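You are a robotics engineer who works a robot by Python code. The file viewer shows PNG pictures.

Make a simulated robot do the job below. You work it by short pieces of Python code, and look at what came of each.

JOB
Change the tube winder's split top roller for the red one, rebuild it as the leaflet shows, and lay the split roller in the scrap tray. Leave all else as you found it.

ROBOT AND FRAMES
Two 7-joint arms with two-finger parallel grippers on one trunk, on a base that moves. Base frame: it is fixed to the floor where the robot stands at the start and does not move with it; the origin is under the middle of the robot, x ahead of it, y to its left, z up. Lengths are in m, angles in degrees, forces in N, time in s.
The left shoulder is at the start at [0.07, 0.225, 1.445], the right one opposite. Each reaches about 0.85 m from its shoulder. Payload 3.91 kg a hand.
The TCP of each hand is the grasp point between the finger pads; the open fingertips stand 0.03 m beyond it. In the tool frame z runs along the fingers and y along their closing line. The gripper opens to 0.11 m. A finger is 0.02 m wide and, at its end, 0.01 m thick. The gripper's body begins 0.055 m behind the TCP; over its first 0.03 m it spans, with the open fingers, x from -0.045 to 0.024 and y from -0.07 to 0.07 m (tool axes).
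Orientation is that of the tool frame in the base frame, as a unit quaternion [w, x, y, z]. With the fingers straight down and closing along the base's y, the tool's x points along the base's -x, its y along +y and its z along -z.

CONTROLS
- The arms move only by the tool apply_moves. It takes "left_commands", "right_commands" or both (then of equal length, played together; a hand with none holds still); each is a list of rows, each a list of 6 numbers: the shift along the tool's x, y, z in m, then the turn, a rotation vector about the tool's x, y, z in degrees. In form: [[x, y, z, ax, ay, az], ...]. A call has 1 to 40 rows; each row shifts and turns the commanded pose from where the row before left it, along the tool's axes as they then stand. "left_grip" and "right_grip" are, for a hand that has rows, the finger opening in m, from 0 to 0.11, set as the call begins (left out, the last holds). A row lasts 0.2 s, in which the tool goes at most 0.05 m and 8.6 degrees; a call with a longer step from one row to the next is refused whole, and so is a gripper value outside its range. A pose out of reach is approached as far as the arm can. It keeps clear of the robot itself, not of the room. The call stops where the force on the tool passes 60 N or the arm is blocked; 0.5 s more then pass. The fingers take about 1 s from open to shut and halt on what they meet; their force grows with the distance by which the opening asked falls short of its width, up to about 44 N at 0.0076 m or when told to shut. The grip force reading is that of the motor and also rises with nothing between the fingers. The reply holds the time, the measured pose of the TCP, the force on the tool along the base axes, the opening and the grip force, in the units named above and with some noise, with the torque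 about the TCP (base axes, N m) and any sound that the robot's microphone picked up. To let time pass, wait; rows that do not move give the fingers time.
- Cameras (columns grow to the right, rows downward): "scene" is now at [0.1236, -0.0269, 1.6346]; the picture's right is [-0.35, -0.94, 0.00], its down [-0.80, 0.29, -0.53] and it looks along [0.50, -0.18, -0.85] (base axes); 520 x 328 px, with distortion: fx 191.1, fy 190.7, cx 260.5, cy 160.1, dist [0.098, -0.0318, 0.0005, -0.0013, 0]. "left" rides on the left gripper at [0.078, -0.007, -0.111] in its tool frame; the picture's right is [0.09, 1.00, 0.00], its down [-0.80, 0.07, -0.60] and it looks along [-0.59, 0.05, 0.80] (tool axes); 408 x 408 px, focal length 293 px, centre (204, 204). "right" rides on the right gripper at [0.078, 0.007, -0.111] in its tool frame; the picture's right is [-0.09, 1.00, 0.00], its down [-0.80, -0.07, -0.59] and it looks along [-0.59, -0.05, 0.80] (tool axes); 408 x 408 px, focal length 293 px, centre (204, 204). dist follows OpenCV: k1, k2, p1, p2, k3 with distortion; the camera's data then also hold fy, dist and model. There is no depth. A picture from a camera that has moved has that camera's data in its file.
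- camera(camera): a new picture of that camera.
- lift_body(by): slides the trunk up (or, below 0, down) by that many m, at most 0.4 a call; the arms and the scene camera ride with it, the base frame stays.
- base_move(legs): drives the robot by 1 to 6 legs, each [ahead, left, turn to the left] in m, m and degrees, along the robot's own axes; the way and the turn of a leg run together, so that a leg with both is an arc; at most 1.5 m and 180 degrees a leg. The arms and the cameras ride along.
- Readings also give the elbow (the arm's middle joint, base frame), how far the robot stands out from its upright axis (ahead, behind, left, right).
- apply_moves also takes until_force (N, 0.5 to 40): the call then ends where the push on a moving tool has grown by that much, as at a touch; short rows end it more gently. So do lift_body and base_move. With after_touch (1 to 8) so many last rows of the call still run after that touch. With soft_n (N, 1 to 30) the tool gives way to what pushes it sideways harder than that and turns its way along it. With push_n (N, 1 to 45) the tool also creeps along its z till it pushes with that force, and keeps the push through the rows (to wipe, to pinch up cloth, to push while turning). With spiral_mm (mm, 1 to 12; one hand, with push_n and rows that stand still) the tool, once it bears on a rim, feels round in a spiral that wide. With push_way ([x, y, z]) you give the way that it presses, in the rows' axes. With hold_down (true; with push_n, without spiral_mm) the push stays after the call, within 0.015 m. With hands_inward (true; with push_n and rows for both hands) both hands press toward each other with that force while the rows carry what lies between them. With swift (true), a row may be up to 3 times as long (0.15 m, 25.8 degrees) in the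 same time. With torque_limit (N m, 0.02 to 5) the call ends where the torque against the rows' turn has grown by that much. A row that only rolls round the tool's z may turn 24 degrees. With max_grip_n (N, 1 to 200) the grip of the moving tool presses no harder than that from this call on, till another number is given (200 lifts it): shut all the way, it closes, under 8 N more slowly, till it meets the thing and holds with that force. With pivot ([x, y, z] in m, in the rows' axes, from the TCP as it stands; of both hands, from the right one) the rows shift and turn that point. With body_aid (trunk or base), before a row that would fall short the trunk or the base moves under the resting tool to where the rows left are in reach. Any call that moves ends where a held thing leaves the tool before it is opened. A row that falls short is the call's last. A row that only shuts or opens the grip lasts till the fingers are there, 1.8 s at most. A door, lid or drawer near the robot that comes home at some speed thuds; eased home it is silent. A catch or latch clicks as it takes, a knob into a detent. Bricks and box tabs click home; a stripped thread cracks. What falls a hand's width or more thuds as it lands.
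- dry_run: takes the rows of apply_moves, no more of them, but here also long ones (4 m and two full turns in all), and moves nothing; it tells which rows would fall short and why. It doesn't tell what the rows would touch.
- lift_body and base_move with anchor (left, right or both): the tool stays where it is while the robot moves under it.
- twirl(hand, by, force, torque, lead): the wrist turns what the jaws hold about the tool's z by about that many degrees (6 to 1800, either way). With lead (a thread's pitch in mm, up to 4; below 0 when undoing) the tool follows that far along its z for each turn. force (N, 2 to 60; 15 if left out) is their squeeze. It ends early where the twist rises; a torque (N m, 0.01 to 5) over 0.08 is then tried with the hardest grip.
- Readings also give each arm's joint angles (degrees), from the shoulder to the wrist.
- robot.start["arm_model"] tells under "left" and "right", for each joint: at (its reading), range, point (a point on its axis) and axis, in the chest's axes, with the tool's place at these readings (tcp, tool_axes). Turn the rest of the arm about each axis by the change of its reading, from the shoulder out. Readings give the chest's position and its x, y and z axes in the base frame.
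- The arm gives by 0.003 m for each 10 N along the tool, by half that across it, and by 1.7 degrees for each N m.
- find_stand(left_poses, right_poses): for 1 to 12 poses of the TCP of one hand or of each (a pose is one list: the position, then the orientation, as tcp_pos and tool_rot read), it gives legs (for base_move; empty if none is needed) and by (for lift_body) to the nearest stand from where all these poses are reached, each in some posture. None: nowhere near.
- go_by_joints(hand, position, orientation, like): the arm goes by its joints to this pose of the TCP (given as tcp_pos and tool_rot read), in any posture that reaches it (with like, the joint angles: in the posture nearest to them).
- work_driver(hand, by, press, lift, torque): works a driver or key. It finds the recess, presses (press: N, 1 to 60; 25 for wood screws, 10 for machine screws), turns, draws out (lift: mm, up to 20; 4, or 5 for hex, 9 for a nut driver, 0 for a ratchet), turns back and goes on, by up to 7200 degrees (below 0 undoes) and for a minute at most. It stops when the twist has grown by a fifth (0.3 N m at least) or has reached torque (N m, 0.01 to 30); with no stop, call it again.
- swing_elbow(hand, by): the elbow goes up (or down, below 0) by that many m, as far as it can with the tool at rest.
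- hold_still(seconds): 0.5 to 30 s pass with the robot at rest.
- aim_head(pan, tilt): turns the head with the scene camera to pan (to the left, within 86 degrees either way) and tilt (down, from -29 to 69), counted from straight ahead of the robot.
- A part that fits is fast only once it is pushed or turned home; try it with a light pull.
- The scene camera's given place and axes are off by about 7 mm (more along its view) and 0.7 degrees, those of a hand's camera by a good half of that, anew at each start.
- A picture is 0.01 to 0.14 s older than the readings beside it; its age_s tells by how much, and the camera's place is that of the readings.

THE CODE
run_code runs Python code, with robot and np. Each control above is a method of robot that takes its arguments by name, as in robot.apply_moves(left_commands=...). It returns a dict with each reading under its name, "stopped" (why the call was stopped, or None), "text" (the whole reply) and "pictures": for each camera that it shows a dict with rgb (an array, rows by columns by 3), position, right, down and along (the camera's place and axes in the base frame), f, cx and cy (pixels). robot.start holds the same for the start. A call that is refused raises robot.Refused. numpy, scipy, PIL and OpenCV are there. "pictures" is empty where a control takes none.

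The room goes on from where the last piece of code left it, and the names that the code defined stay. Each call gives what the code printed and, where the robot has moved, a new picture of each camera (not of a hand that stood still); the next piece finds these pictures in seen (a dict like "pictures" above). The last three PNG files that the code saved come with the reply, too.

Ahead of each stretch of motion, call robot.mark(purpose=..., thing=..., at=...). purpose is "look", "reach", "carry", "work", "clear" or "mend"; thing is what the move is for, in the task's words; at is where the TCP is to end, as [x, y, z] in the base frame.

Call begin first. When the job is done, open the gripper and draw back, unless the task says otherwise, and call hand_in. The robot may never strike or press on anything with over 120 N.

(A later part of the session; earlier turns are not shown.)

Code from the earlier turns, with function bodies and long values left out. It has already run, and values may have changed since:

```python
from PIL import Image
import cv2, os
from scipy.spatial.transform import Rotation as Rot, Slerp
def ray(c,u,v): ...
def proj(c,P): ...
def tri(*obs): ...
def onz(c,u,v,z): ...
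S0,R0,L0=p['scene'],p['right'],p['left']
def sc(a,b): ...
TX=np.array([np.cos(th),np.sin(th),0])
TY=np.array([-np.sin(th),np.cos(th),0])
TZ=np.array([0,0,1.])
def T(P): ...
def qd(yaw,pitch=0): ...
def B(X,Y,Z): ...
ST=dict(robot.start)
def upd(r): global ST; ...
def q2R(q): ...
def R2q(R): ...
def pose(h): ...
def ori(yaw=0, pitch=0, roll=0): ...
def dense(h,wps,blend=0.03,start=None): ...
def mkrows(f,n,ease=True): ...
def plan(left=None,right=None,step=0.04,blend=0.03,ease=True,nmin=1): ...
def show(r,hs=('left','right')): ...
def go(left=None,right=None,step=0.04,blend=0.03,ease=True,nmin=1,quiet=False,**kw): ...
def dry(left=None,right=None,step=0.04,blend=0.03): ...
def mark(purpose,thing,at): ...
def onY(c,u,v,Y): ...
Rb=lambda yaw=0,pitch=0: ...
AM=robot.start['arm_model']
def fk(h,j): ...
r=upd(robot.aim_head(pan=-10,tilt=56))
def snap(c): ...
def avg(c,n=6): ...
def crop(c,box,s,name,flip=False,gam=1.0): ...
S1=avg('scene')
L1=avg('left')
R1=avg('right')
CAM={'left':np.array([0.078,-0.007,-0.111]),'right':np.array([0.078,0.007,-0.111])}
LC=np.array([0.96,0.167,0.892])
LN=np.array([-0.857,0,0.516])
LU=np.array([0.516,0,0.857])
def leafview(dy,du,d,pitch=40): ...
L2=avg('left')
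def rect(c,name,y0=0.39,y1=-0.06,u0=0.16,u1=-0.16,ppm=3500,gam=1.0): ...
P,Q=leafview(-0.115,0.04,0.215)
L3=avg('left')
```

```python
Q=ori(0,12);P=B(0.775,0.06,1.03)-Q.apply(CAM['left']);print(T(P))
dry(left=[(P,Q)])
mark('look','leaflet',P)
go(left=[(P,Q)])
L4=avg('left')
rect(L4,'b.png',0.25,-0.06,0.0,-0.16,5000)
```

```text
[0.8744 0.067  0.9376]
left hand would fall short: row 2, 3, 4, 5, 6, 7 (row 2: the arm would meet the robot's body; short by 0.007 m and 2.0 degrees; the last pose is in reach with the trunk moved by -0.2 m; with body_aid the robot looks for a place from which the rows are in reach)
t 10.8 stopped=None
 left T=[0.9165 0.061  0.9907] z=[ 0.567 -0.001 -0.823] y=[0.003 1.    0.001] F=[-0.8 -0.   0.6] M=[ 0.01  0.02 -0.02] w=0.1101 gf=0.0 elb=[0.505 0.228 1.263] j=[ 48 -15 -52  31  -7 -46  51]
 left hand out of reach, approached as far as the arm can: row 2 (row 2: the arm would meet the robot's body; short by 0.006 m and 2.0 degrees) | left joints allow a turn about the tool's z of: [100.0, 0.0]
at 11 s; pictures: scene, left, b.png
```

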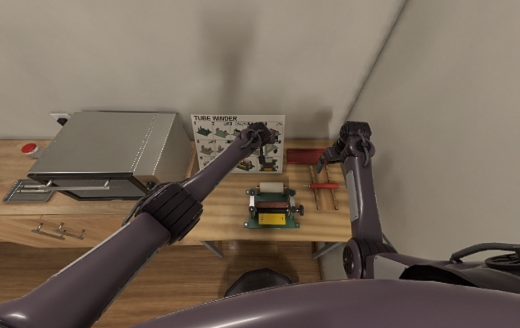

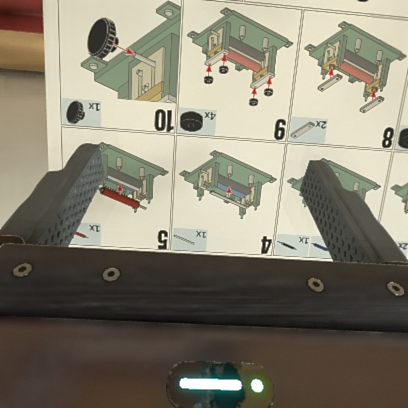

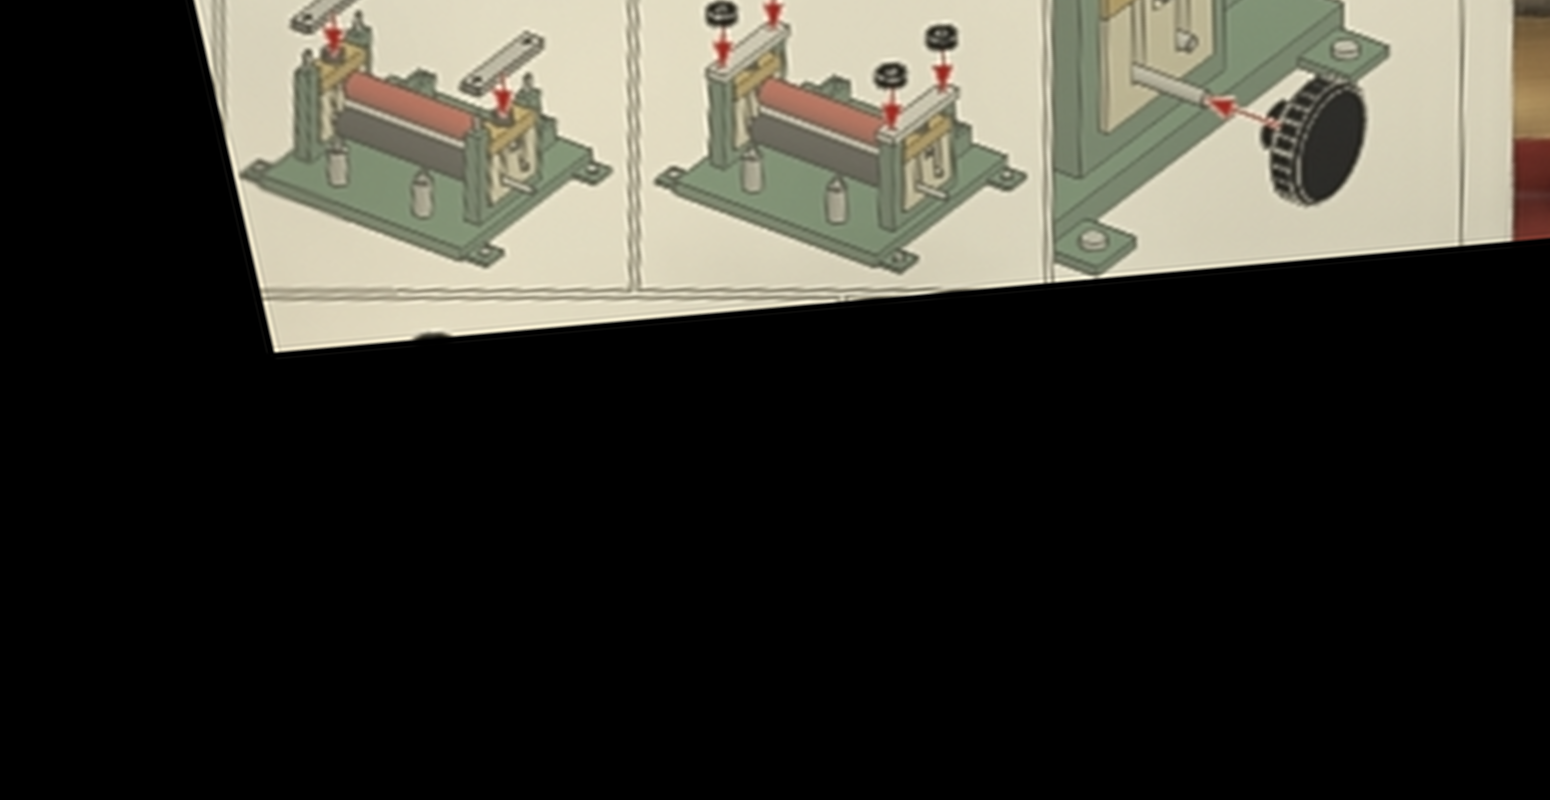

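```python
def go(left=None,right=None,step=0.04,blend=0.03,ease=True,nmin=1,quiet=False,check=True,**kw):
    c=plan(left,right,step,blend,ease,nmin)
    if check:
        d=robot.dry_run(**c)
        if 'every row is in reach' not in d['text']:
            raise RuntimeError('dry run: '+d['text'])
    r=upd(robot.apply_moves(**c,**kw))
    if not quiet: show(r,[h for h,w in (('left',left),('right',right)) if w is not None])
    return r
mark('reach','tube winder',ST['left_tcp_pos'])
r=upd(robot.lift_body(by=-0.12,anchor='both'));show(r);print(r['chest position'])
Q=ori(0,10);P=B(0.755,0.08,1.04)-Q.apply(CAM['left']);print(T(P))
dry(left=[(P,Q)])
```

```text
t 11.3 stopped=None
 left T=[0.9164 0.0609 0.9906] z=[ 0.567 -0.001 -0.823] y=[0.003 1.    0.001] F=[ 0.3 -0.5  0.8] M=[0.01 0.   0.  ] w=0.1101 gf=0.0 elb=[0.505 0.228 1.263] j=[ 48 -15 -52  31  -7 -46  51]
 right T=[ 0.7917 -0.2313  0.9811] z=[-0.002  0.002 -1.   ] y=[-0.182  0.983  0.002] F=[-0.8 -0.8 -0.1] M=[0.   0.05 0.01] w=0.1101 gf=0.0 elb=[ 0.431 -0.177  1.158] j=[ 11   4  19  85  -2 -96 -18]
 right hand out of reach, approached as far as the arm can: row 1
[0.2524, -0.0025, 1.4452]
[0.8511 0.087  0.9442]
left hand would fall short: row 4, 5, 6 (row 4: the arm would meet the robot's body; short by 0.015 m and 4.0 degrees; the last pose is in reach with the trunk moved by -0.1 m; with body_aid the robot looks for a place from which the rows are in reach)
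at 11 s; pictures: scene
```

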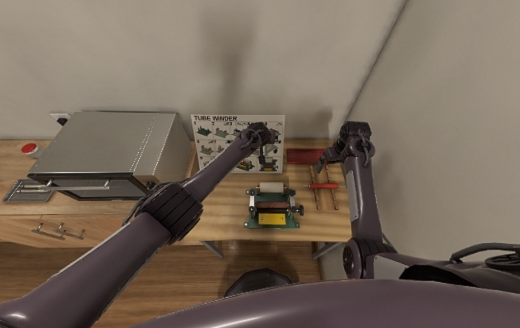

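```python
from scipy.optimize import least_squares
def chest(dz=0):
    return np.array(ST['chest position'])+[0,0,dz],Rot.from_matrix(np.array(ST['chest axes']).T)
def fkw(h,j,dz=0):
    c,Rc=chest(dz);P,Q,pts=fk(h,j);return c+Rc.apply(P),Rc*Q,c+Rc.apply(pts)
for h in ('left','right'):
    P,Q,pts=fkw(h,ST[h+'_joint angles']);print(h,T(P),T(pose(h)[0]),T(pts[3]),T(pts[1]))
def ik(h,P,Q,j2=None,dz=0,j0=None,eY=None):
    j0=np.array(j0 if j0 is not None else ST[h+'_joint angles'],float)
    def f(j):
        p_,q_,pts=fkw(h,j,dz)
        e=[(j[1]-j2)*1e-3] if j2 is not None else [(pts[3]@TY-eY)*0.3]
        return np.r_[p_-P,0.2*(q_*Q.inv()).as_rotvec(),e]
    s=least_squares(f,j0);p_,q_,pts=fkw(h,s.x,dz)
    return s.x,T(pts[3]),np.abs(s.fun[:6]).max()
def onz_T(c,u,v,z): return T(onz(c,u,v,z))
for n,uvS,uvL in [('LF nut',(150+612/6-.42,50+955/6-.42),(107,120)),('LB nut',(150+614/6-.42,50+853/6-.42),(104,177))]:
    P,e=tri((S1,*uvS),(L1,*uvL));print(n,T(P),e)
for n,uv in [('RF',(860,956)),('RB',(850,853))]:
    print(n,onz_T(S1,150+uv[0]/6-.42,50+uv[1]/6-.42,0.88))
for dz in (0,-0.06,-0.12):
  print('dz',dz)
  for Pt,Q in [((0.67,-0.075,0.88),ori()),((0.67,-0.075,1.0),ori()),((0.62,-0.22,0.79),ori()),((0.80,-0.25,0.80),ori()),((0.70,0.01,0.85),ori(90))]:
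    for eY in (-0.24,-0.28):
        j,e,err=ik('right',B(*Pt),Q,eY=eY,dz=dz);print(Pt,j.round(0),e.round(3),round(err,4))
```

```text
left [0.9119 0.0617 0.9924] [0.9164 0.0609 0.9906] [0.5043 0.2267 1.2616] [0.2721 0.278  1.4455]
right [ 0.7886 -0.2312  0.9843] [ 0.7917 -0.2313  0.9811] [ 0.4327 -0.1761  1.1552] [ 0.3541 -0.1644  1.4452]
LF nut [0.6462 0.0945 0.8759] [0.0037, 0.0037]
LB nut [0.7188 0.0961 0.8762] [0.0023, 0.0023]
RF [ 0.6422 -0.0738  0.88  ]
RB [ 0.7169 -0.0735  0.88  ]
dz 0
(0.67, -0.075, 0.88) [  3.  17. -14.  82. -62. -71.  85.] [ 0.401 -0.24   1.158] 0.0
(0.67, -0.075, 0.88) [  35.   21.  -89.   55.  140. -152.  -59.] [ 0.532 -0.22   1.209] 0.0056
(0.67, -0.075, 1.0) [   3.   18.  -32.  103.   71. -108.  -27.] [ 0.4   -0.24   1.158] 0.0
(0.67, -0.075, 1.0) [  20.   30.  -57.   97.  102. -124.  -38.] [ 0.479 -0.28   1.197] 0.0
(0.62, -0.22, 0.79) [-14.  12.   9.  76. -29. -60.  31.] [ 0.315 -0.24   1.157] 0.0
(0.62, -0.22, 0.79) [-12.  22.  -1.  75. -38. -55.  49.] [ 0.334 -0.28   1.168] 0.0
(0.8, -0.25, 0.8) [ 33.  22. -15.  21. -38. -44.  39.] [ 0.539 -0.239  1.22 ] 0.0001
(0.8, -0.25, 0.8) [ 33.  25. -24.  24. -43. -39.  50.] [ 0.537 -0.25   1.222] 0.0036
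(0.7, 0.01, 0.85) [ 38.  22. -69.  62. -59. -38.  31.] [ 0.549 -0.224  1.224] 0.0015
(0.7, 0.01, 0.85) [ 38.  23. -70.  65. -58. -38.  31.] [ 0.547 -0.232  1.225] 0.0044
dz -0.06
(0.67, -0.075, 0.88) [  21.   22.  -57.   79.  119. -124.  -59.] [ 0.479 -0.24   1.123] 0.0
(0.67, -0.075, 0.88) [  36.   29.  -86.   76.  129. -143.  -48.] [ 0.537 -0.26   1.166] 0.0012
(0.67, -0.075, 1.0) [  -1.   17.  -23.  115.   42. -113.   -5.] [ 0.382 -0.24   1.095] 0.0
(0.67, -0.075, 1.0) [   9.   28.  -38.  112.   68. -119.  -17.] [ 0.433 -0.28   1.119] 0.0
(0.62, -0.22, 0.79) [-17.  11.  15.  89. -45. -69.  42.] [ 0.299 -0.24   1.099] 0.0
(0.62, -0.22, 0.79) [  15.   29.  -57.   54.  146. -148.  -93.] [ 0.457 -0.28   1.127] 0.0
(0.8, -0.25, 0.8) [ 19.  18.   9.  50. -39. -67.  32.] [ 0.479 -0.24   1.122] 0.0
(0.8, -0.25, 0.8) [ 27.  30. -17.  42. -56. -49.  62.] [ 0.514 -0.28   1.159] 0.0
(0.7, 0.01, 0.85) [ 46.  26. -76.  73. -69. -34.  46.] [ 0.575 -0.24   1.196] 0.0
(0.7, 0.01, 0.85) [ 46.  28. -76.  75. -68. -34.  46.] [ 0.573 -0.248  1.196] 0.0028
dz -0.12
(0.67, -0.075, 0.88) [   3.   18.  -32.  103.   71. -108.  -27.] [ 0.4   -0.24   1.038] 0.0
(0.67, -0.075, 0.88) [  20.   30.  -57.   97.  102. -124.  -38.] [ 0.479 -0.28   1.077] 0.0
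(0.67, -0.075, 1.0) [   3.   17.  -20.  122.   33. -123.    2.] [ 0.4   -0.24   1.038] 0.0
(0.67, -0.075, 1.0) [   9.   27.  -31.  120.   53. -126.   -6.] [ 0.437 -0.28   1.06 ] 0.0
(0.62, -0.22, 0.79) [  -1.   16.  -12.   81.  129. -110. -108.] [ 0.382 -0.24   1.035] 0.0
(0.62, -0.22, 0.79) [  -0.   25.  -25.   81.  129. -120.  -96.] [ 0.393 -0.28   1.05 ] 0.0
(0.8, -0.25, 0.8) [ 18.  18.  16.  60. -58. -77.  46.] [ 0.476 -0.24   1.061] 0.0
(0.8, -0.25, 0.8) [ 23.  28.  -1.  55. -70. -62.  67.] [ 0.498 -0.28   1.088] 0.0
(0.7, 0.01, 0.85) [  42.   18.  -86.   70.  121. -143. -130.] [ 0.561 -0.2    1.11 ] 0.0028
(0.7, 0.01, 0.85) [  42.   19.  -85.   72.  121. -143. -130.] [ 0.56  -0.205  1.11 ] 0.0051
at 11 s; pictures: none, as the robot has not moved
```

```python
def ik5(h,P,Q,j5,dz=0,j0=None):
    rg=np.array(AM[h]['range'],float)
    sg=1 if h=='right' else -1
    j0=np.array(j0 if j0 is not None else [10,5,0,90,j5,-90,0],float)
    best=None
    for j7 in ([j0[6]] if j0[6]!=0 else [0,90,-90]):
        x0=np.delete(j0,4);x0[-1]=j7
        def f(x):
            p_,q_,pts=fkw(h,np.insert(x,4,j5),dz);return np.r_[p_-P,0.2*(q_*Q.inv()).as_rotvec()]
        s=least_squares(f,x0,method='lm');j=np.insert(s.x,4,j5);j[6]=(j[6]+180)%360-180
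        if best is None or s.cost<best[0]-1e-9: best=(s.cost,j,np.abs(s.fun).max())
        if s.cost<1e-10: break
    j=best[1];ok=bool(np.all(j>=rg[:,0])&np.all(j<=rg[:,1])) and best[2]<1e-3
    return j,T(fkw(h,j,dz)[2][3]),ok
for h,lst in [('right',[((0.645,-0.075,0.88),ori()),((0.645,-0.075,0.98),ori()),((0.62,-0.22,0.79),ori()),((0.80,-0.25,0.80),ori(90)),((0.68,0.01,0.85),ori(90))]),('left',[((0.645,0.095,0.88),ori()),((0.645,0.095,0.98),ori()),((0.72,0.095,0.88),ori()),((0.65,0.24,0.79),ori()),((0.72,-0.075,0.88),ori()),((0.68,0.01,0.85),ori(90))])]:
 for dz in (-0.06,-0.12):
  print(h,'dz',dz)
  for Pt,Q in lst:
    print(' ',Pt,' | '.join('%s eY%.2f %s'%(j.round(0).astype(int).tolist(),e[1],'' if ok else 'X') for j,e,ok in [ik5(h,B(*Pt),Q,j5,dz) for j5 in (-40,0,40)]))
```

```text
right dz -0.06
  (0.645, -0.075, 0.88) [-12, -1, 3, 102, -40, -90, 48] eY-0.17  | [-14, 2, -6, 105, 0, -90, 17] eY-0.18  | [-11, 4, -16, 102, 40, -90, -13] eY-0.18 
  (0.645, -0.075, 0.98) [-10, -14, 9, 117, -40, -109, 37] eY-0.10  | [-13, 1, -6, 119, 0, -106, 17] eY-0.18  | [-7, 16, -22, 117, 40, -109, -3] eY-0.24 
  (0.62, -0.22, 0.79) [-17, 8, 17, 89, -40, -70, 35] eY-0.22  | [-16, -6, 21, 92, 0, -75, -12] eY-0.15  | [-7, -18, 28, 89, 40, -70, -59] eY-0.09 
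  (0.8, -0.25, 0.8) [19, 19, 9, 50, -40, -67, -56] eY-0.24  | [17, 7, 20, 56, 0, -74, -101] eY-0.19  | [26, -2, 31, 50, 40, -67, -145] eY-0.14 
  (0.68, 0.01, 0.85) [2, 3, -13, 84, -40, -85, -26] eY-0.17  | [-1, 1, -18, 88, 0, -86, -62] eY-0.16  | [0, -4, -22, 84, 40, -85, -97] eY-0.13 
right dz -0.12
  (0.645, -0.075, 0.88) [-12, -9, 7, 112, -40, -102, 41] eY-0.13  | [-14, 2, -6, 114, 0, -100, 17] eY-0.18  | [-9, 12, -20, 112, 40, -102, -7] eY-0.22 
  (0.645, -0.075, 0.98) [-7, -20, 10, 124, -40, -120, 33] eY-0.07 X | [-9, 1, -7, 126, 0, -117, 17] eY-0.17 X | [-2, 21, -24, 124, 40, -120, 1] eY-0.26 X
  (0.62, -0.22, 0.79) [-17, -4, 27, 102, -40, -83, 23] eY-0.17  | [-19, -7, 21, 104, 0, -84, -12] eY-0.15  | [-15, -9, 16, 102, 40, -83, -47] eY-0.13 
  (0.8, -0.25, 0.8) [15, 12, 21, 66, -40, -82, -64] eY-0.21  | [14, 5, 21, 70, 0, -85, -101] eY-0.18  | [19, 2, 19, 66, 40, -82, -138] eY-0.16 
  (0.68, 0.01, 0.85) [0, -4, -7, 95, -40, -97, -33] eY-0.14  | [-2, 1, -18, 98, 0, -96, -62] eY-0.16  | [2, 4, -29, 95, 40, -97, -91] eY-0.17 
left dz -0.06
  (0.645, 0.095, 0.88) [9, -5, -30, 80, -40, -89, 60] eY0.26  | [6, -4, -36, 83, 0, -90, 26] eY0.25  | [7, -7, -43, 80, 40, -89, -8] eY0.24 
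  (0.645, 0.095, 0.98) [4, -14, -22, 95, -40, -108, 52] eY0.21  | [7, -5, -36, 97, 0, -106, 26] eY0.25  | [15, 0, -51, 95, 40, -108, 0] eY0.28 
  (0.72, 0.095, 0.88) [24, -9, -29, 60, -40, -84, 59] eY0.25  | [18, -11, -31, 66, 0, -86, 22] eY0.23  | [18, -17, -32, 60, 40, -84, -15] eY0.20 
  (0.65, 0.24, 0.79) [11, 9, -24, 69, -40, -71, 50] eY0.33  | [3, -1, -16, 73, 0, -76, 6] eY0.27  | [4, -13, -9, 69, 40, -71, -39] eY0.22 
  (0.72, -0.075, 0.88) [51, -35, -50, 7, -40, -56, 80] eY0.13 X | [35, -33, -38, 27, 0, -73, 38] eY0.13 X | [44, -45, -11, 7, 40, -56, -4] eY0.10 X
  (0.68, 0.01, 0.85) [26, -13, -44, 52, -40, -76, 163] eY0.22  | [17, -16, -41, 58, 0, -81, 123] eY0.20  | [15, -25, -37, 52, 40, -76, 83] eY0.16 X
left dz -0.12
  (0.645, 0.095, 0.88) [5, -10, -25, 90, -40, -101, 55] eY0.23  | [6, -4, -36, 92, 0, -100, 26] eY0.25  | [11, -2, -48, 90, 40, -101, -2] eY0.27 
  (0.645, 0.095, 0.98) [4, -21, -20, 101, -40, -118, 49] eY0.18 X | [10, -7, -36, 103, 0, -115, 26] eY0.24 X | [21, 2, -53, 101, 40, -118, 4] eY0.29 X
  (0.72, 0.095, 0.88) [20, -13, -22, 72, -40, -96, 54] eY0.23  | [18, -11, -31, 76, 0, -96, 22] eY0.23  | [20, -12, -39, 72, 40, -96, -10] eY0.23 
  (0.65, 0.24, 0.79) [4, 3, -12, 82, -40, -85, 42] eY0.30  | [0, 0, -16, 86, 0, -86, 6] eY0.28  | [2, -5, -20, 82, 40, -85, -30] eY0.25 
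  (0.72, -0.075, 0.88) [39, -29, -39, 36, -40, -81, 76] eY0.16 X | [30, -30, -41, 45, 0, -86, 38] eY0.15 X | [31, -38, -38, 36, 40, -81, 1] eY0.11 X
  (0.68, 0.01, 0.85) [20, -15, -36, 65, -40, -90, 158] eY0.21  | [16, -15, -42, 70, 0, -91, 123] eY0.21  | [17, -19, -47, 65, 40, -90, 89] eY0.19
at 11 s; pictures: none, as the robot has not moved
```

```python
def pl(Pt,Q): return [float(a) for a in B(*Pt)]+R2q(Q)
for h,lst in [('right',[((0.645,-0.075,0.88),ori()),((0.645,-0.075,0.98),ori()),((0.72,-0.075,0.88),ori()),((0.62,-0.22,0.79),ori()),((0.80,-0.25,0.80),ori(90)),((0.68,0.01,0.85),ori(90)),((0.72,0.095,0.88),ori()),((0.645,0.095,0.88),ori())]),('left',[((0.645,0.095,0.88),ori()),((0.645,0.095,0.98),ori()),((0.72,0.095,0.88),ori()),((0.65,0.24,0.79),ori()),((0.68,0.01,0.85),ori(90))])]:
    for Pt,Q in lst:
        print(h,Pt,robot.find_stand(**{h+'_poses':[pl(Pt,Q)]})['text'].replace('\n','; '))
        d=robot.dry_run(**plan(**{h:[(B(*Pt),Q)]},step=0.02,ease=False));print('     ',d['text'][-260:])
print(d.keys())
```

```text
right (0.645, -0.075, 0.88) legs: []; by: 0.0
      every row is in reach
right (0.645, -0.075, 0.98) legs: []; by: 0.0
      right hand would fall short: row 6, 7, 8, 9, 10, 11 (row 6: the arm would meet the robot's body; short by 0.018 m and 1.0 degrees; another posture of the arm reaches the last pose; with body_aid the robot looks for a place from which the rows are in reach)
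right (0.72, -0.075, 0.88) legs: []; by: 0.0
      every row is in reach
right (0.62, -0.22, 0.79) legs: []; by: -0.1
      every row is in reach
right (0.8, -0.25, 0.8) legs: []; by: -0.2
      every row is in reach
right (0.68, 0.01, 0.85) legs: []; by: -0.1
      every row is in reach
right (0.72, 0.095, 0.88) legs: [[0.075, 0.075, 0.0]]; by: 0.0
      right hand would fall short: row 14, 15, 16, 17, 18 (row 14: the arm would meet the other arm; short by 0.009 m and 0.0 degrees; another posture of the arm reaches the last pose; with body_aid the robot looks for a place from which the rows are in reach)
right (0.645, 0.095, 0.88) legs: [[0.0, 0.075, 0.0]]; by: 0.0
      every row is in reach
left (0.645, 0.095, 0.88) legs: []; by: -0.1
      every row is in reach
left (0.645, 0.095, 0.98) legs: []; by: 0.0
      every row is in reach
left (0.72, 0.095, 0.88) legs: [[0.075, 0.0, 0.0]]; by: -0.1
      every row is in reach
left (0.65, 0.24, 0.79) legs: []; by: -0.1
      every row is in reach
left (0.68, 0.01, 0.85) legs: []; by: -0.3
      ould fall short: row 11, 12, 13, 14, 15, 16, 19 (row 11: the arm would meet the robot's body; short by 0.01 m and 3.0 degrees; the last pose is in reach with the trunk moved by -0.3 m; with body_aid the robot looks for a place from which the rows are in reach)
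dict_keys(['stopped', 'text', 'left hand would fall short', 'pictures'])
at 11 s; pictures: scene
```

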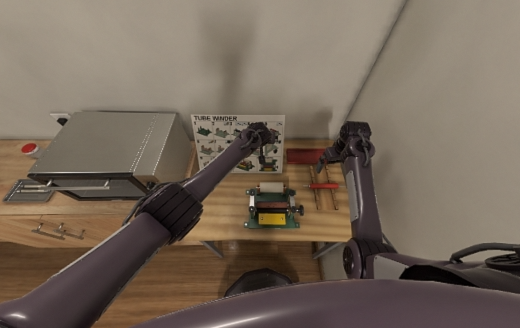

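```python
for cam,pt in [((0.745,0.10,1.05),14),((0.74,0.11,1.06),14),((0.73,0.12,1.06),15)]:
    Q=ori(0,pt);P=B(*cam)-Q.apply(CAM['left'])
    if 'every row' in dry(left=[(P,Q)])['text']: break
mark('look','leaflet',P)
go(left=[(P,Q)])
L5=avg('left')
rect(L5,'b.png',0.32,-0.06,0.0,-0.17,4200)
```

```text
every row is in reach
t 13.5 stopped=None
 left T=[0.8489 0.1069 0.9618] z=[ 0.239  0.001 -0.971] y=[0.004 1.    0.003] F=[ 1.  -0.5  0. ] M=[-0.02 -0.01 -0.01] w=0.1101 gf=0.0 elb=[0.487 0.254 1.236] j=[ 42 -10 -37  40 -26 -64  50]
 left joints allow a turn about the tool's z of: [320.0, -30.0]
at 13 s; pictures: scene, left, b.png
```

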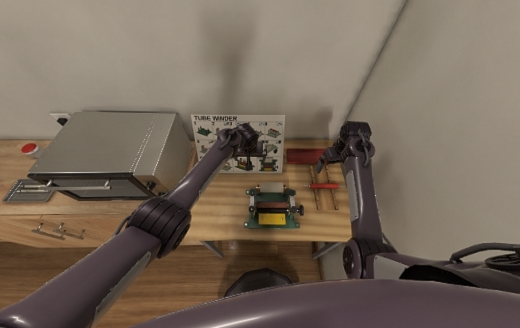

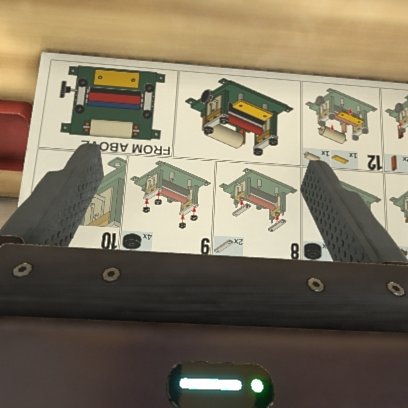

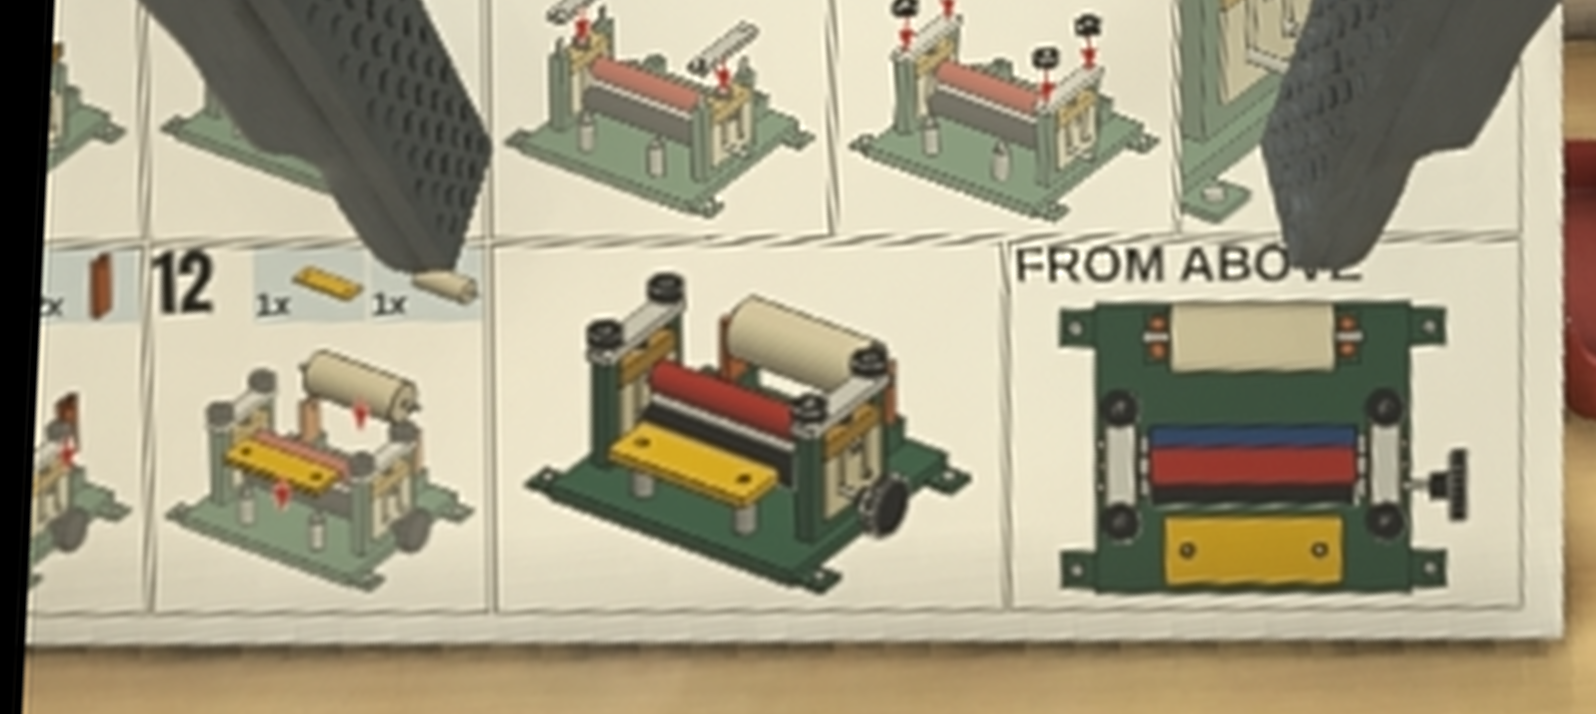

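```python
P=B(0.675,0.115,0.97)
mark('reach','left thumb nuts',P)
go(left=[(P,ori())])
L6=avg('left');S2=avg('scene')
crop(L6,(0,0,408,260),4,'a.png',flip=True)
```

```text
t 16.0 stopped=None
 left T=[0.6738 0.1147 0.968 ] z=[ 0.002 -0.004 -1.   ] y=[-0.009  1.    -0.004] F=[-0.3  1.  -0.6] M=[ 0.01 -0.03 -0.02] w=0.1101 gf=0.0 elb=[0.35  0.245 1.158] j=[ 10  -8 -23  81 -41 -94  55]
 left joints allow a turn about the tool's z of: [0.0, -190.0]
at 16 s; pictures: scene, left, a.png
```

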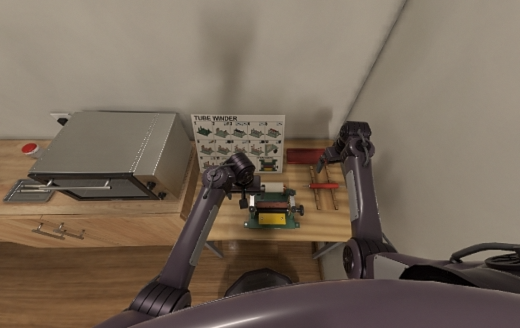

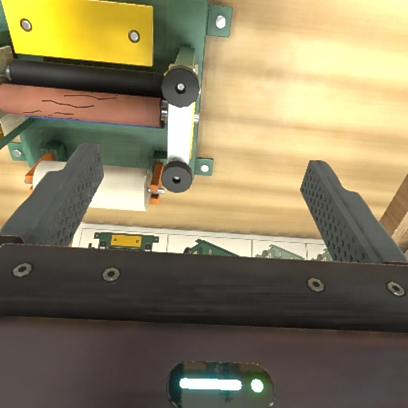

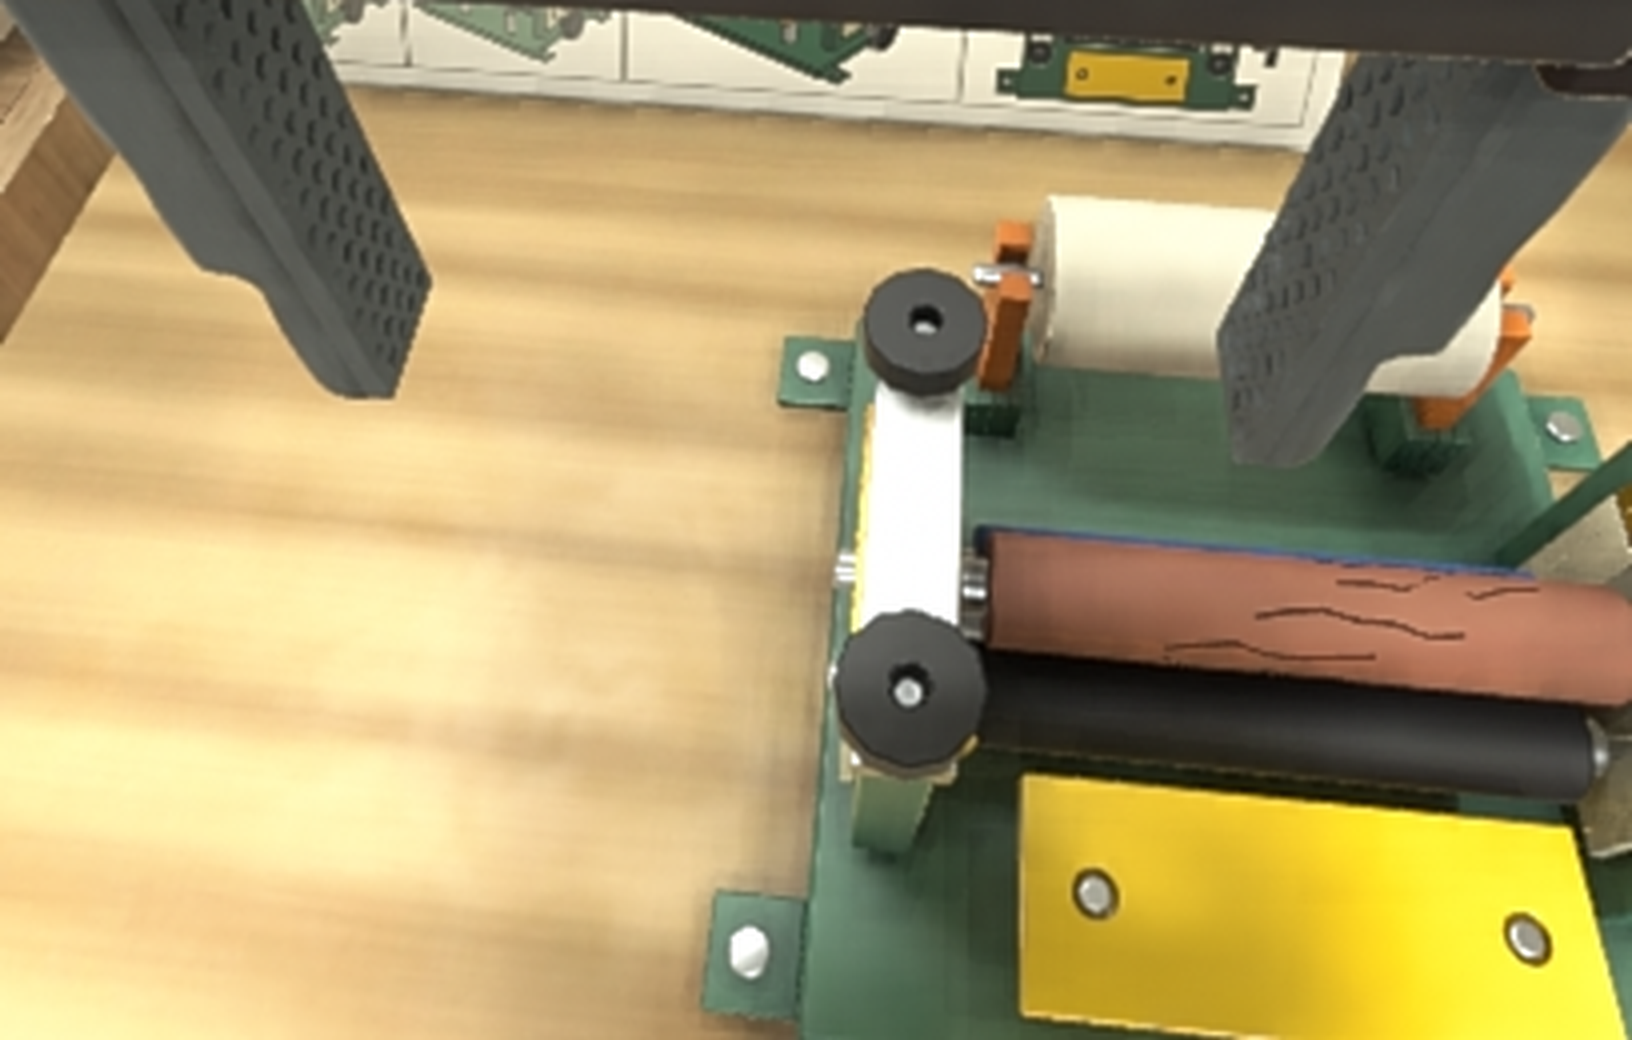

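```python
def camR(c):
    M=np.c_[c['right'],c['down'],c['along']];U,_,V=np.linalg.svd(M);return Rot.from_matrix(U@V)
MNT={}
for h in ('left','right'):
    ts=[];qs=[]
    for i in range(8):
        c=snap(h);P,Q=pose(h);ts.append(Q.inv().apply(c['position']-P));qs.append(Q.inv()*camR(c))
    MNT[h]=(np.mean(ts,0),Rot.concatenate(qs).mean());print(h,MNT[h][0],np.std(ts,0),MNT[h][1].as_matrix().T, pose(h)[0])
def toolof(c,h):
    Q=camR(c)*MNT[h][1].inv();return c['position']-Q.apply(MNT[h][0]),Q
def zoom(c,pts,name,r=16,s=12,gam=1.0,marks=None):
    tiles=[]
    for i,(u,v) in enumerate(pts):
        u0,v0=int(round(u))-r,int(round(v))-r
        M=np.array([[1/s,0,u0],[0,1/s,v0]])
        a=cv2.warpAffine(c['rgb'] if isinstance(c,dict) else c[i]['rgb'],M,(2*r*s,2*r*s),flags=cv2.INTER_CUBIC|cv2.WARP_INVERSE_MAP)
        a=(255*(a/255.)**gam).astype(np.uint8).copy()
        for k in range(0,2*r,4):
            cv2.line(a,(k*s,0),(k*s,6),(255,0,0),1);cv2.line(a,(0,k*s),(6,k*s),(255,0,0),1)
        cv2.putText(a,'%d,%d'%(u0,v0),(8,22),0,0.5,(255,0,255),1)
        if marks is not None:
            for (mu,mv) in marks: cv2.circle(a,(int(round((mu-u0)*s)),int(round((mv-v0)*s))),2,(255,0,0),-1)
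        tiles.append(a)
    n=min(len(tiles),max(1,1600//(2*r*s)))
    while len(tiles)%n: tiles.append(np.zeros_like(tiles[0]))
    Image.fromarray(np.vstack([np.hstack(tiles[i:i+n]) for i in range(0,len(tiles),n)])).save(name)
zoom([L6,L6,R1,R1],[(95,162),(312,176),(86,168),(314,148)],'a.png',r=30,s=12,gam=0.7)
```

```text
left [ 0.0774 -0.0073 -0.1127] [0. 0. 0.] [[ 0.0843  0.9964 -0.0002]
 [-0.8014  0.0677 -0.5943]
 [-0.5922  0.0502  0.8042]] [ 0.6834 -0.01    0.968 ]
right [ 0.0792  0.006  -0.1118] [0. 0. 0.] [[-0.0886  0.9961  0.0005]
 [-0.8009 -0.071  -0.5946]
 [-0.5922 -0.0531  0.804 ]] [ 0.7381 -0.3704  0.9819]
at 16 s; pictures: a.png
```

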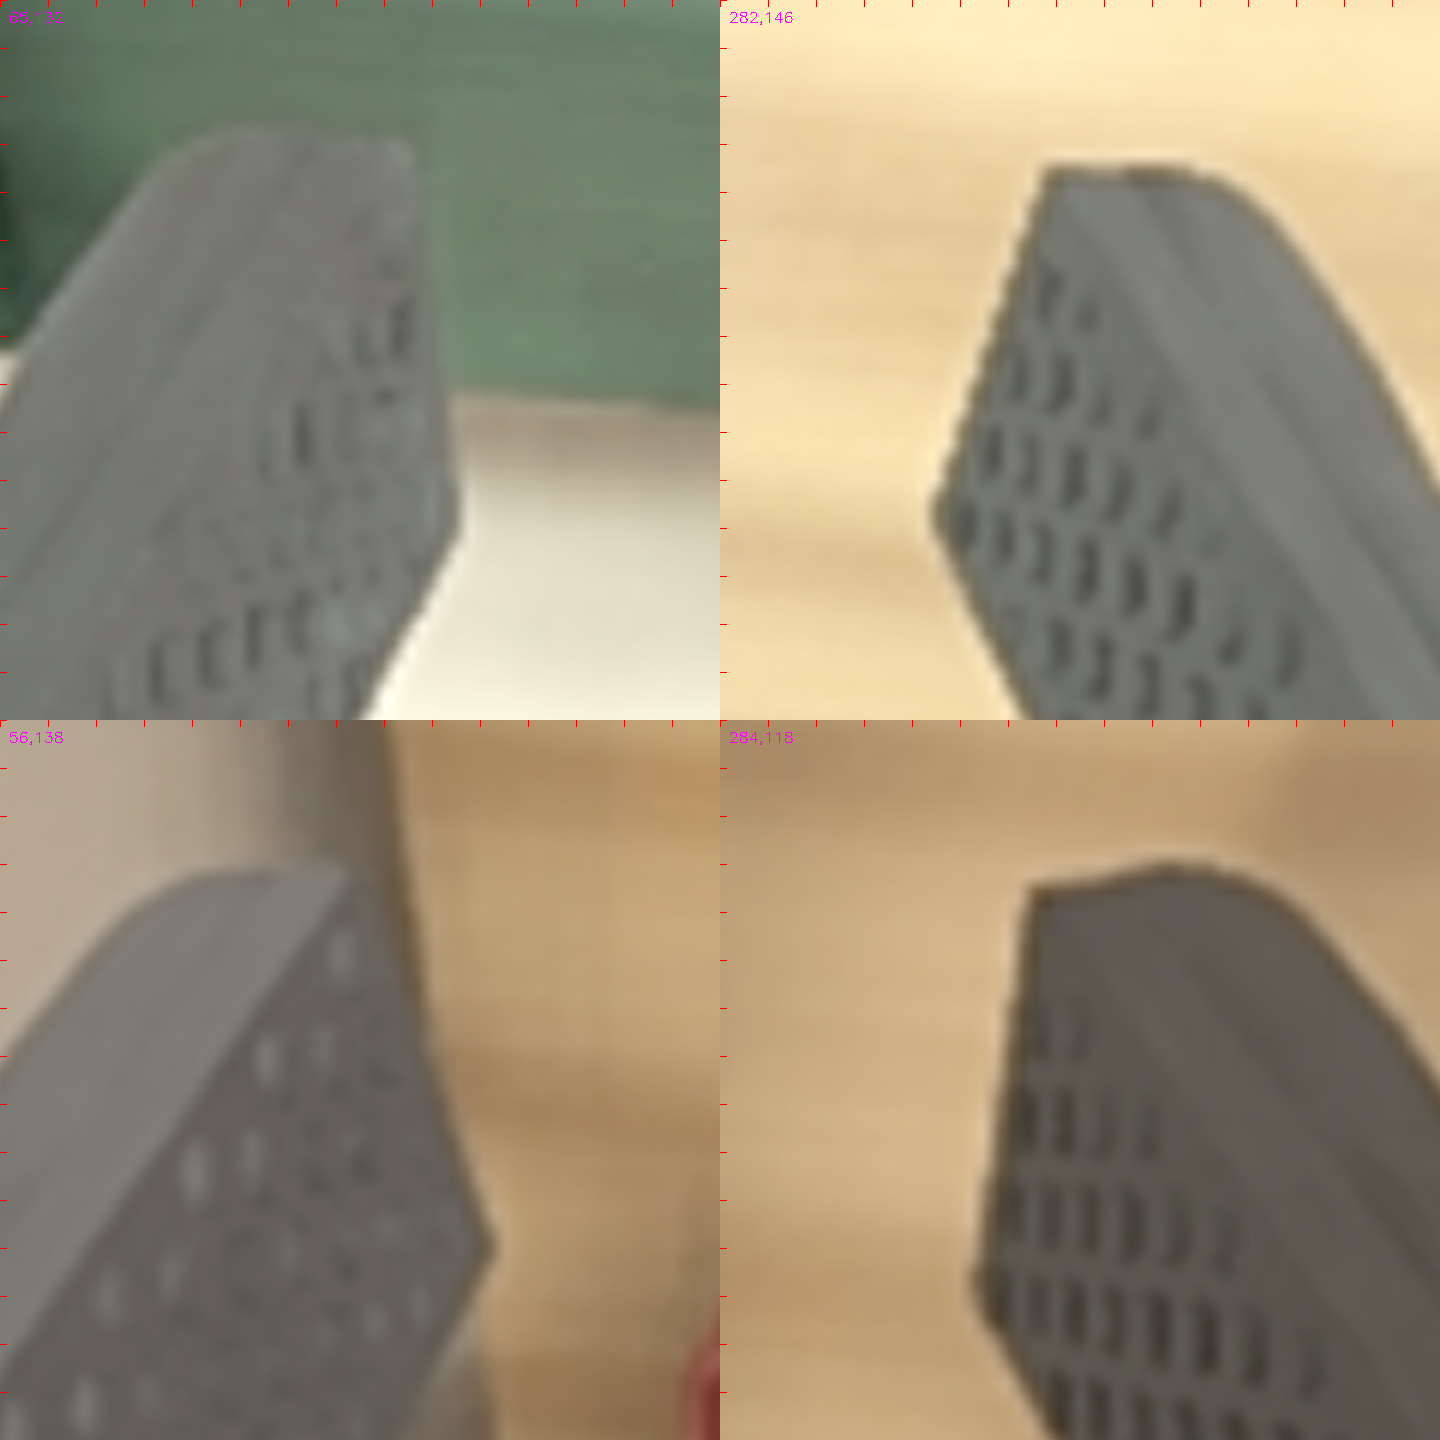

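```python
for i in range(3):
    r=robot.camera(camera='left');c=r['pictures']['left'];print(r.keys(),r['text'],c['position'],c['along'],c['right'],c['age_s'],c['rgb'][50:53,300].tolist())
print(seen['left']['position'],seen['left']['along'],ST['left_tcp_pos'],ST['left_tool_rot'])
print(repr(c['position']),[float(a) for a in c['position']])
```

```text
dict_keys(['stopped', 'text', 'taken', 'pictures']) taken [ 0.6057 -0.0033  1.0805] [ 0.5932 -0.0565 -0.803 ] [ 0.0898  0.9959 -0.0038] 0.031 [[254, 238, 177], [255, 240, 179], [254, 239, 179]]
dict_keys(['stopped', 'text', 'taken', 'pictures']) taken [ 0.6057 -0.0033  1.0805] [ 0.5932 -0.0565 -0.803 ] [ 0.0898  0.9959 -0.0038] 0.031 [[255, 255, 191], [254, 254, 191], [254, 255, 192]]
dict_keys(['stopped', 'text', 'taken', 'pictures']) taken [ 0.6057 -0.0033  1.0805] [ 0.5932 -0.0565 -0.803 ] [ 0.0898  0.9959 -0.0038] 0.031 [[255, 239, 178], [255, 240, 179], [255, 240, 180]]
[ 0.6057 -0.0033  1.0805] [ 0.5932 -0.0565 -0.803 ] [0.6834, -0.01, 0.968] [0.001, 0.087, 0.996, -0.002]
array([ 0.6057, -0.0033,  1.0805]) [0.6057, -0.0033, 1.0805]
at 16 s; pictures: none, as the robot has not moved
```

```python
for i in range(3):
    r=upd(robot.hold_still(seconds=0.5))
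    for h in ('left','right'):
        c=snap(h);P,Q=pose(h);print(h,P,ST[h+'_tool_rot'],c['position'],Q.inv().apply(c['position']-P),(Q.inv()*camR(c)).as_rotvec(degrees=True),ST[h+'_force'])
print(r['text'])
```

```text
left [ 0.6834 -0.0101  0.9682] [0.002, 0.087, 0.996, -0.003] [ 0.6056 -0.0034  1.0806] [ 0.0773 -0.0075 -0.1127] [-29.4247 -26.8897  82.0886] [-0.6, 0.2, -0.1]
right [ 0.7381 -0.3703  0.9819] [-0.001, 0.0, 1.0, 0.001] [ 0.6591 -0.3645  1.0939] [ 0.0792  0.006  -0.1118] [-27.5855 -30.1887  91.5216] [0.9, 0.0, 0.7]
left [ 0.6835 -0.01    0.9681] [0.002, 0.087, 0.996, -0.002] [ 0.6057 -0.0033  1.0805] [ 0.0773 -0.0073 -0.1127] [-29.3385 -26.9661  82.0562] [0.4, -0.4, 0.9]
right [ 0.7382 -0.3704  0.9819] [-0.001, 0.0, 1.0, 0.001] [ 0.6591 -0.3645  1.0939] [ 0.0793  0.0061 -0.1118] [-27.5887 -30.1801  91.5221] [0.0, 0.7, 0.7]
left [ 0.6835 -0.01    0.9681] [0.002, 0.087, 0.996, -0.002] [ 0.6057 -0.0033  1.0805] [ 0.0773 -0.0073 -0.1127] [-29.3445 -26.963   82.0558] [0.3, 1.0, 0.3]
right [ 0.7382 -0.3704  0.9819] [-0.001, 0.0, 1.0, 0.001] [ 0.6592 -0.3646  1.0939] [ 0.0792  0.006  -0.1118] [-27.5855 -30.1827  91.5185] [0.7, -0.9, -0.3]
t: 17.5
left_tcp_pos: [0.6835, -0.01, 0.9681]
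left_tool_rot: [0.002, 0.087, 0.996, -0.002]
left_force: [0.3, 1.0, 0.3]
left_mean force: [0.36, 0.08, -0.04]
left_moment: [-0.01, 0.01, 0.01]
left_grip_width: 0.1101
left_grip_force: 0.1
left_joint angles: [10.1, -7.7, -23.2, 81.3, -41.3, -94.2, 55.3]
left_elbow: [0.3889, 0.1766, 1.1575]
right_tcp_pos: [0.7382, -0.3704, 0.9819]
right_tool_rot: [-0.001, 0.0, 1.0, 0.001]
right_force: [0.7, -0.9, -0.3]
right_mean force: [-0.02, -0.03, 0.17]
right_moment: [0.0, -0.01, -0.01]
right_grip_width: 0.1101
right_grip_force: 0.0
right_joint angles: [11.2, 3.7, 19.3, 84.4, -1.7, -96.1, -18.0]
right_elbow: [0.3944, -0.2521, 1.1553]
trunk travel left (down, up): [-0.94, 0.0]
robot x, y, heading: [0.2492, 0.0047, -0.1]
stands out: [0.537, 0.265, 0.285, 0.441]
chest position: [0.252, -0.0015, 1.445]
chest axes: [[1.0, -0.0001, -0.0034], [0.0001, 1.0, 0.0012], [0.0034, -0.0012, 1.0]]
head pan, tilt: [-9.9, 56.1]
at 18 s; pictures: scene
```

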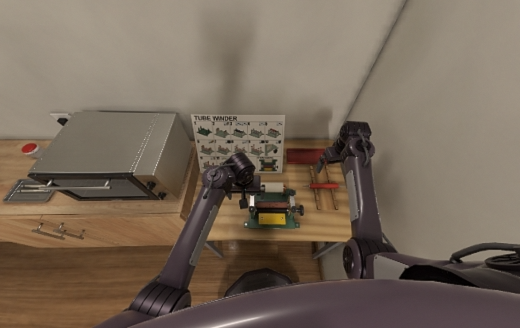

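```python
def mk(Pt,z,y):
    z=B(*z);y=B(*y);z/=np.linalg.norm(z);y-=z*(y@z);y/=np.linalg.norm(y);return B(*Pt),Rot.from_matrix(np.c_[np.cross(y,z),y,z])
L0['tool']=(np.array(robot.start['left_tcp_pos']),q2R(robot.start['left_tool_rot']))
R0['tool']=(np.array(robot.start['right_tcp_pos']),q2R(robot.start['right_tool_rot']))
L1['tool']=mk([0.5947,0.1832,1.0599],[-0.002,0.002,-1],[-0.182,0.983,0.002])
R1['tool']=mk([0.7932,-0.2311,0.9808],[-0.004,0.001,-1],[-0.182,0.983,0.002])
L2['tool']=mk([0.8486,0.1742,0.9971],[0.637,0.001,-0.771],[-0.004,1,-0.001])
L3['tool']=mk([0.928,0.058,1.0046],[0.647,-0.002,-0.763],[0.004,1,0.001])
L4['tool']=mk([0.9165,0.061,0.9907],[0.567,-0.001,-0.823],[0.003,1,0.001])
L5['tool']=mk([0.8489,0.1069,0.9618],[0.239,0.001,-0.971],[0.004,1,0.003])
L6['tool']=pose('left')
for c in (L0,L1,L2,L3,L4,L5,L6,R0,R1):
    P,Q=c['tool'];print(Q.inv().apply(c['position']-P),Q.inv().apply(c['along']),Q.inv().apply(c['right']))
sift=cv2.SIFT_create(contrastThreshold=0.02)
def feats(c):
    g=cv2.resize(cv2.cvtColor(c['rgb'],cv2.COLOR_RGB2GRAY),None,fx=2,fy=2,interpolation=cv2.INTER_CUBIC)
    m=np.full((408,408),255,np.uint8);m[236:]=0
    cv2.fillPoly(m,[np.array([[0,215],[40,165],[80,138],[106,138],[110,180],[75,250],[0,250]]),np.array([[304,155],[332,155],[408,225],[408,270],[330,270],[295,192]])],0)
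    k,d=sift.detectAndCompute(g,cv2.resize(m,None,fx=2,fy=2,interpolation=cv2.INTER_NEAREST))
    return np.array([a.pt for a in k])/2-0.25-0.125,d
def match(a,b,tol=0.004):
    (pa,da),(pb,db)=feats(a),feats(b);out=[]
    for m,n in cv2.BFMatcher().knnMatch(da,db,k=2):
        if m.distance<0.75*n.distance:
            P,e=tri((a,*pa[m.queryIdx]),(b,*pb[m.trainIdx]))
            if max(e)<tol: out.append((pa[m.queryIdx],pb[m.trainIdx],P))
    return out
MT={}
V={'L1':L1,'L2':L2,'L3':L3,'L4':L4,'L5':L5,'L6':L6,'L0':L0}
for a,b in [('L2','L3'),('L2','L4'),('L3','L4'),('L2','L5'),('L4','L5'),('L3','L5'),('L5','L6'),('L1','L6'),('L0','L1')]:
    m=match(V[a],V[b])
    if a in('L2','L3','L4','L5'): m=[x for x in m if abs((T(x[2])-LC)@LN)<0.03]
    MT[a,b]=m;print(a,b,len(m),np.median([(T(x[2])-LC)@LN for x in m]) if m else None)
```

```text
[ 0.0792 -0.0067 -0.1116] [-0.5923  0.0533  0.8039] [ 0.0877  0.9961 -0.0014]
[ 0.0804 -0.0052 -0.1139] [-0.5915  0.0501  0.8048] [0.0864 0.9963 0.0015]
[ 0.078  -0.0061 -0.1122] [-0.5967  0.0523  0.8007] [ 0.0872  0.9961 -0.    ]
[ 0.0779 -0.0065 -0.1112] [-0.5908  0.0548  0.8049] [ 0.0896  0.996  -0.0019]
[ 0.0792 -0.0067 -0.1118] [-0.5921  0.0512  0.8043] [ 0.0855  0.9963 -0.0004]
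[ 0.0789 -0.0067 -0.1115] [-0.594   0.0503  0.8028] [0.0877 0.9961 0.0026]
[ 0.0773 -0.0073 -0.1127] [-0.5905  0.0501  0.8054] [ 0.0842  0.9964 -0.0002]
[ 0.0793  0.0082 -0.1112] [-0.5935 -0.0524  0.8031] [-0.0872  0.9962  0.0006]
[ 0.0795  0.0074 -0.1128] [-0.5935 -0.0527  0.803 ] [-0.0885  0.9961  0.0001]
L2 L3 154 0.008207344391148716
L2 L4 185 0.008578234017283415
L3 L4 380 -0.010318249568321385
L2 L5 251 0.008707389303227406
L4 L5 119 0.006775669213473028
L3 L5 78 0.006420393161722233
L5 L6 5 0.0012188285279942184
L1 L6 31 0.2044356236213875
L0 L1 20 -0.03619713935630929
at 18 s; pictures: none, as the robot has not moved
```

```python
NOM={'left':(np.array([0.0785,-0.0068,-0.1115]),Rot.from_matrix(np.c_[[0.0872,0.9962,0],[-0.8013,0.0701,-0.5942],[-0.592,0.0518,0.8043]])),
     'right':(np.array([0.0785,0.0068,-0.1115]),Rot.from_matrix(np.c_[[-0.0872,0.9962,0],[-0.8013,-0.0701,-0.5942],[-0.592,-0.0518,0.8043]]))}
FING={'left':[(65+412/12,132+146/12),(65+463/12,132+528/12),(282+325/12,146+165/12),(282+210/12,146+518/12)],
      'right':[(56+350/12,138+152/12),(56+497/12,138+530/12),(284+308/12,118+165/12),(284+252/12,118+570/12)]}
def toolpose(c,h,src):
    if src=='tcp': return c['tool']
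    Q=camR(c)*NOM[h][1].inv();return c['position']-Q.apply(NOM[h][0]),Q
def mkcam(P,Q,h,x):
    Rm=(Q*NOM[h][1]*Rot.from_rotvec(x[3:6])).as_matrix()
    return dict(position=P+Q.apply(NOM[h][0]+x[:3]),right=Rm[:,0],down=Rm[:,1],along=Rm[:,2],f=292.7,cx=203.5,cy=203.5)
def rays(c,uv):
    d=((uv[:,0:1]-c['cx'])*c['right']+(uv[:,1:2]-c['cy'])*c['down'])/c['f']+c['along'];return d/np.linalg.norm(d,axis=1,keepdims=True)
def fres(h,x):
    c=mkcam(np.zeros(3),Rot.identity(),h,x);w=x[6];z=x[7]
    return (proj(c,np.array([[w,-.055,z],[-w,-.055,z],[w,.055,z],[-w,.055,z]]))-np.array(FING[h])).ravel()
def ba(src,usef=True,pairs=None):
    def f(x):
        cs={k:mkcam(*toolpose(v,'left',src),'left',x) for k,v in V.items()};res=[]
        n=LN+x[9]*LU+x[10]*np.array([0,1,0]);nb=B(*n);c0=B(*(LC+x[8]*LN))
        for (a,b),m in MT.items():
            if len(m)<10 or a in('L0',): continue
            ua=np.array([q[0] for q in m]);ub=np.array([q[1] for q in m]);da=rays(cs[a],ua);db=rays(cs[b],ub);oa=cs[a]['position'];ob=cs[b]['position']
            w=min(1,np.sqrt(40/len(m)))
            if a!='L1':
                Pw=oa+da*(((c0-oa)@nb)/(da@nb))[:,None];res.append(w*(proj(cs[b],Pw)-ub).ravel())
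            else:
                nn=np.cross(ob-oa,da);nn/=np.linalg.norm(nn,axis=1,keepdims=True);res.append(w*(nn*db).sum(1)*292)
        f.parts=res
        pri=np.r_[x[:3]/0.004,x[3:6]/0.007,(x[6]-0.01)/0.001,(x[7]-0.03)/0.001]*0.5
        return np.r_[np.concatenate(res),fres('left',x)*(2 if usef else 0),pri]
    s=least_squares(f,np.r_[np.zeros(6),0.01,0.03,0,0,0],loss='soft_l1',f_scale=0.5,x_scale=0.01);f(s.x)
    print(src,'cost',round(s.cost,1),s.x[:3]*1000,np.degrees(s.x[3:6]),s.x[6:],'\n  ',[round(float(np.median(np.abs(q))),2) for q in f.parts],fres('left',s.x).round(1));return s.x
for src in ('tcp','cam'):
    for uf in (False,True): x=ba(src,uf)
```

```text
tcp cost 90.5 [ 1.711  29.5883  3.1895] [-2.3124  0.0009  0.6004] [ 0.01    0.03    0.0038 -0.0449  0.0094] 
   [0.18, 0.15, 0.14, 0.11, 0.16, 0.17, 0.9] [-62.6 -13.1 -56.7 -10.8 -56.6 -13.8 -53.5 -11.4]
tcp cost 116.8 [ 3.651  -1.3477  3.2254] [-1.7773  0.0541  0.536 ] [ 0.0096  0.0278  0.0046 -0.0324  0.0041] 
   [0.22, 0.12, 0.14, 0.17, 0.18, 0.21, 2.46] [-0.7  0.2 -0.1  0.   0.6 -0.8 -0.1 -0.7]
cam cost 170.4 [  2.4403 -23.8549  -2.2176] [1.3565 0.1145 0.1068] [ 0.01    0.03    0.0106  0.0186 -0.0032] 
   [0.26, 0.36, 0.37, 0.08, 0.42, 0.17, 0.64] [46.7  9.9 43.4  9.8 36.2  9.8 33.5 10. ]
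cam cost 197.6 [-0.5538 -1.4532 -2.6479] [0.8349 0.037  0.1603] [0.0097 0.0287 0.0097 0.0051 0.003 ] 
   [0.18, 0.43, 0.38, 0.14, 0.44, 0.23, 1.97] [ 3.6  0.   3.2  0.  -0.9  0.3 -1.   0.7]
at 18 s; pictures: none, as the robot has not moved
```

```python
zoom([L6,L6,L6,L6,L6,L1,L1,L1,L1,L0,L0,L0],[(180,88),(176,180),(220,22),(204,168),(134,36),(107,120),(153,73),(137,171),(86,76),(157,219),(110,234),(24,190)],'a.png',r=20,s=10,gam=0.8)
```

```text
at 18 s; pictures: a.png
```

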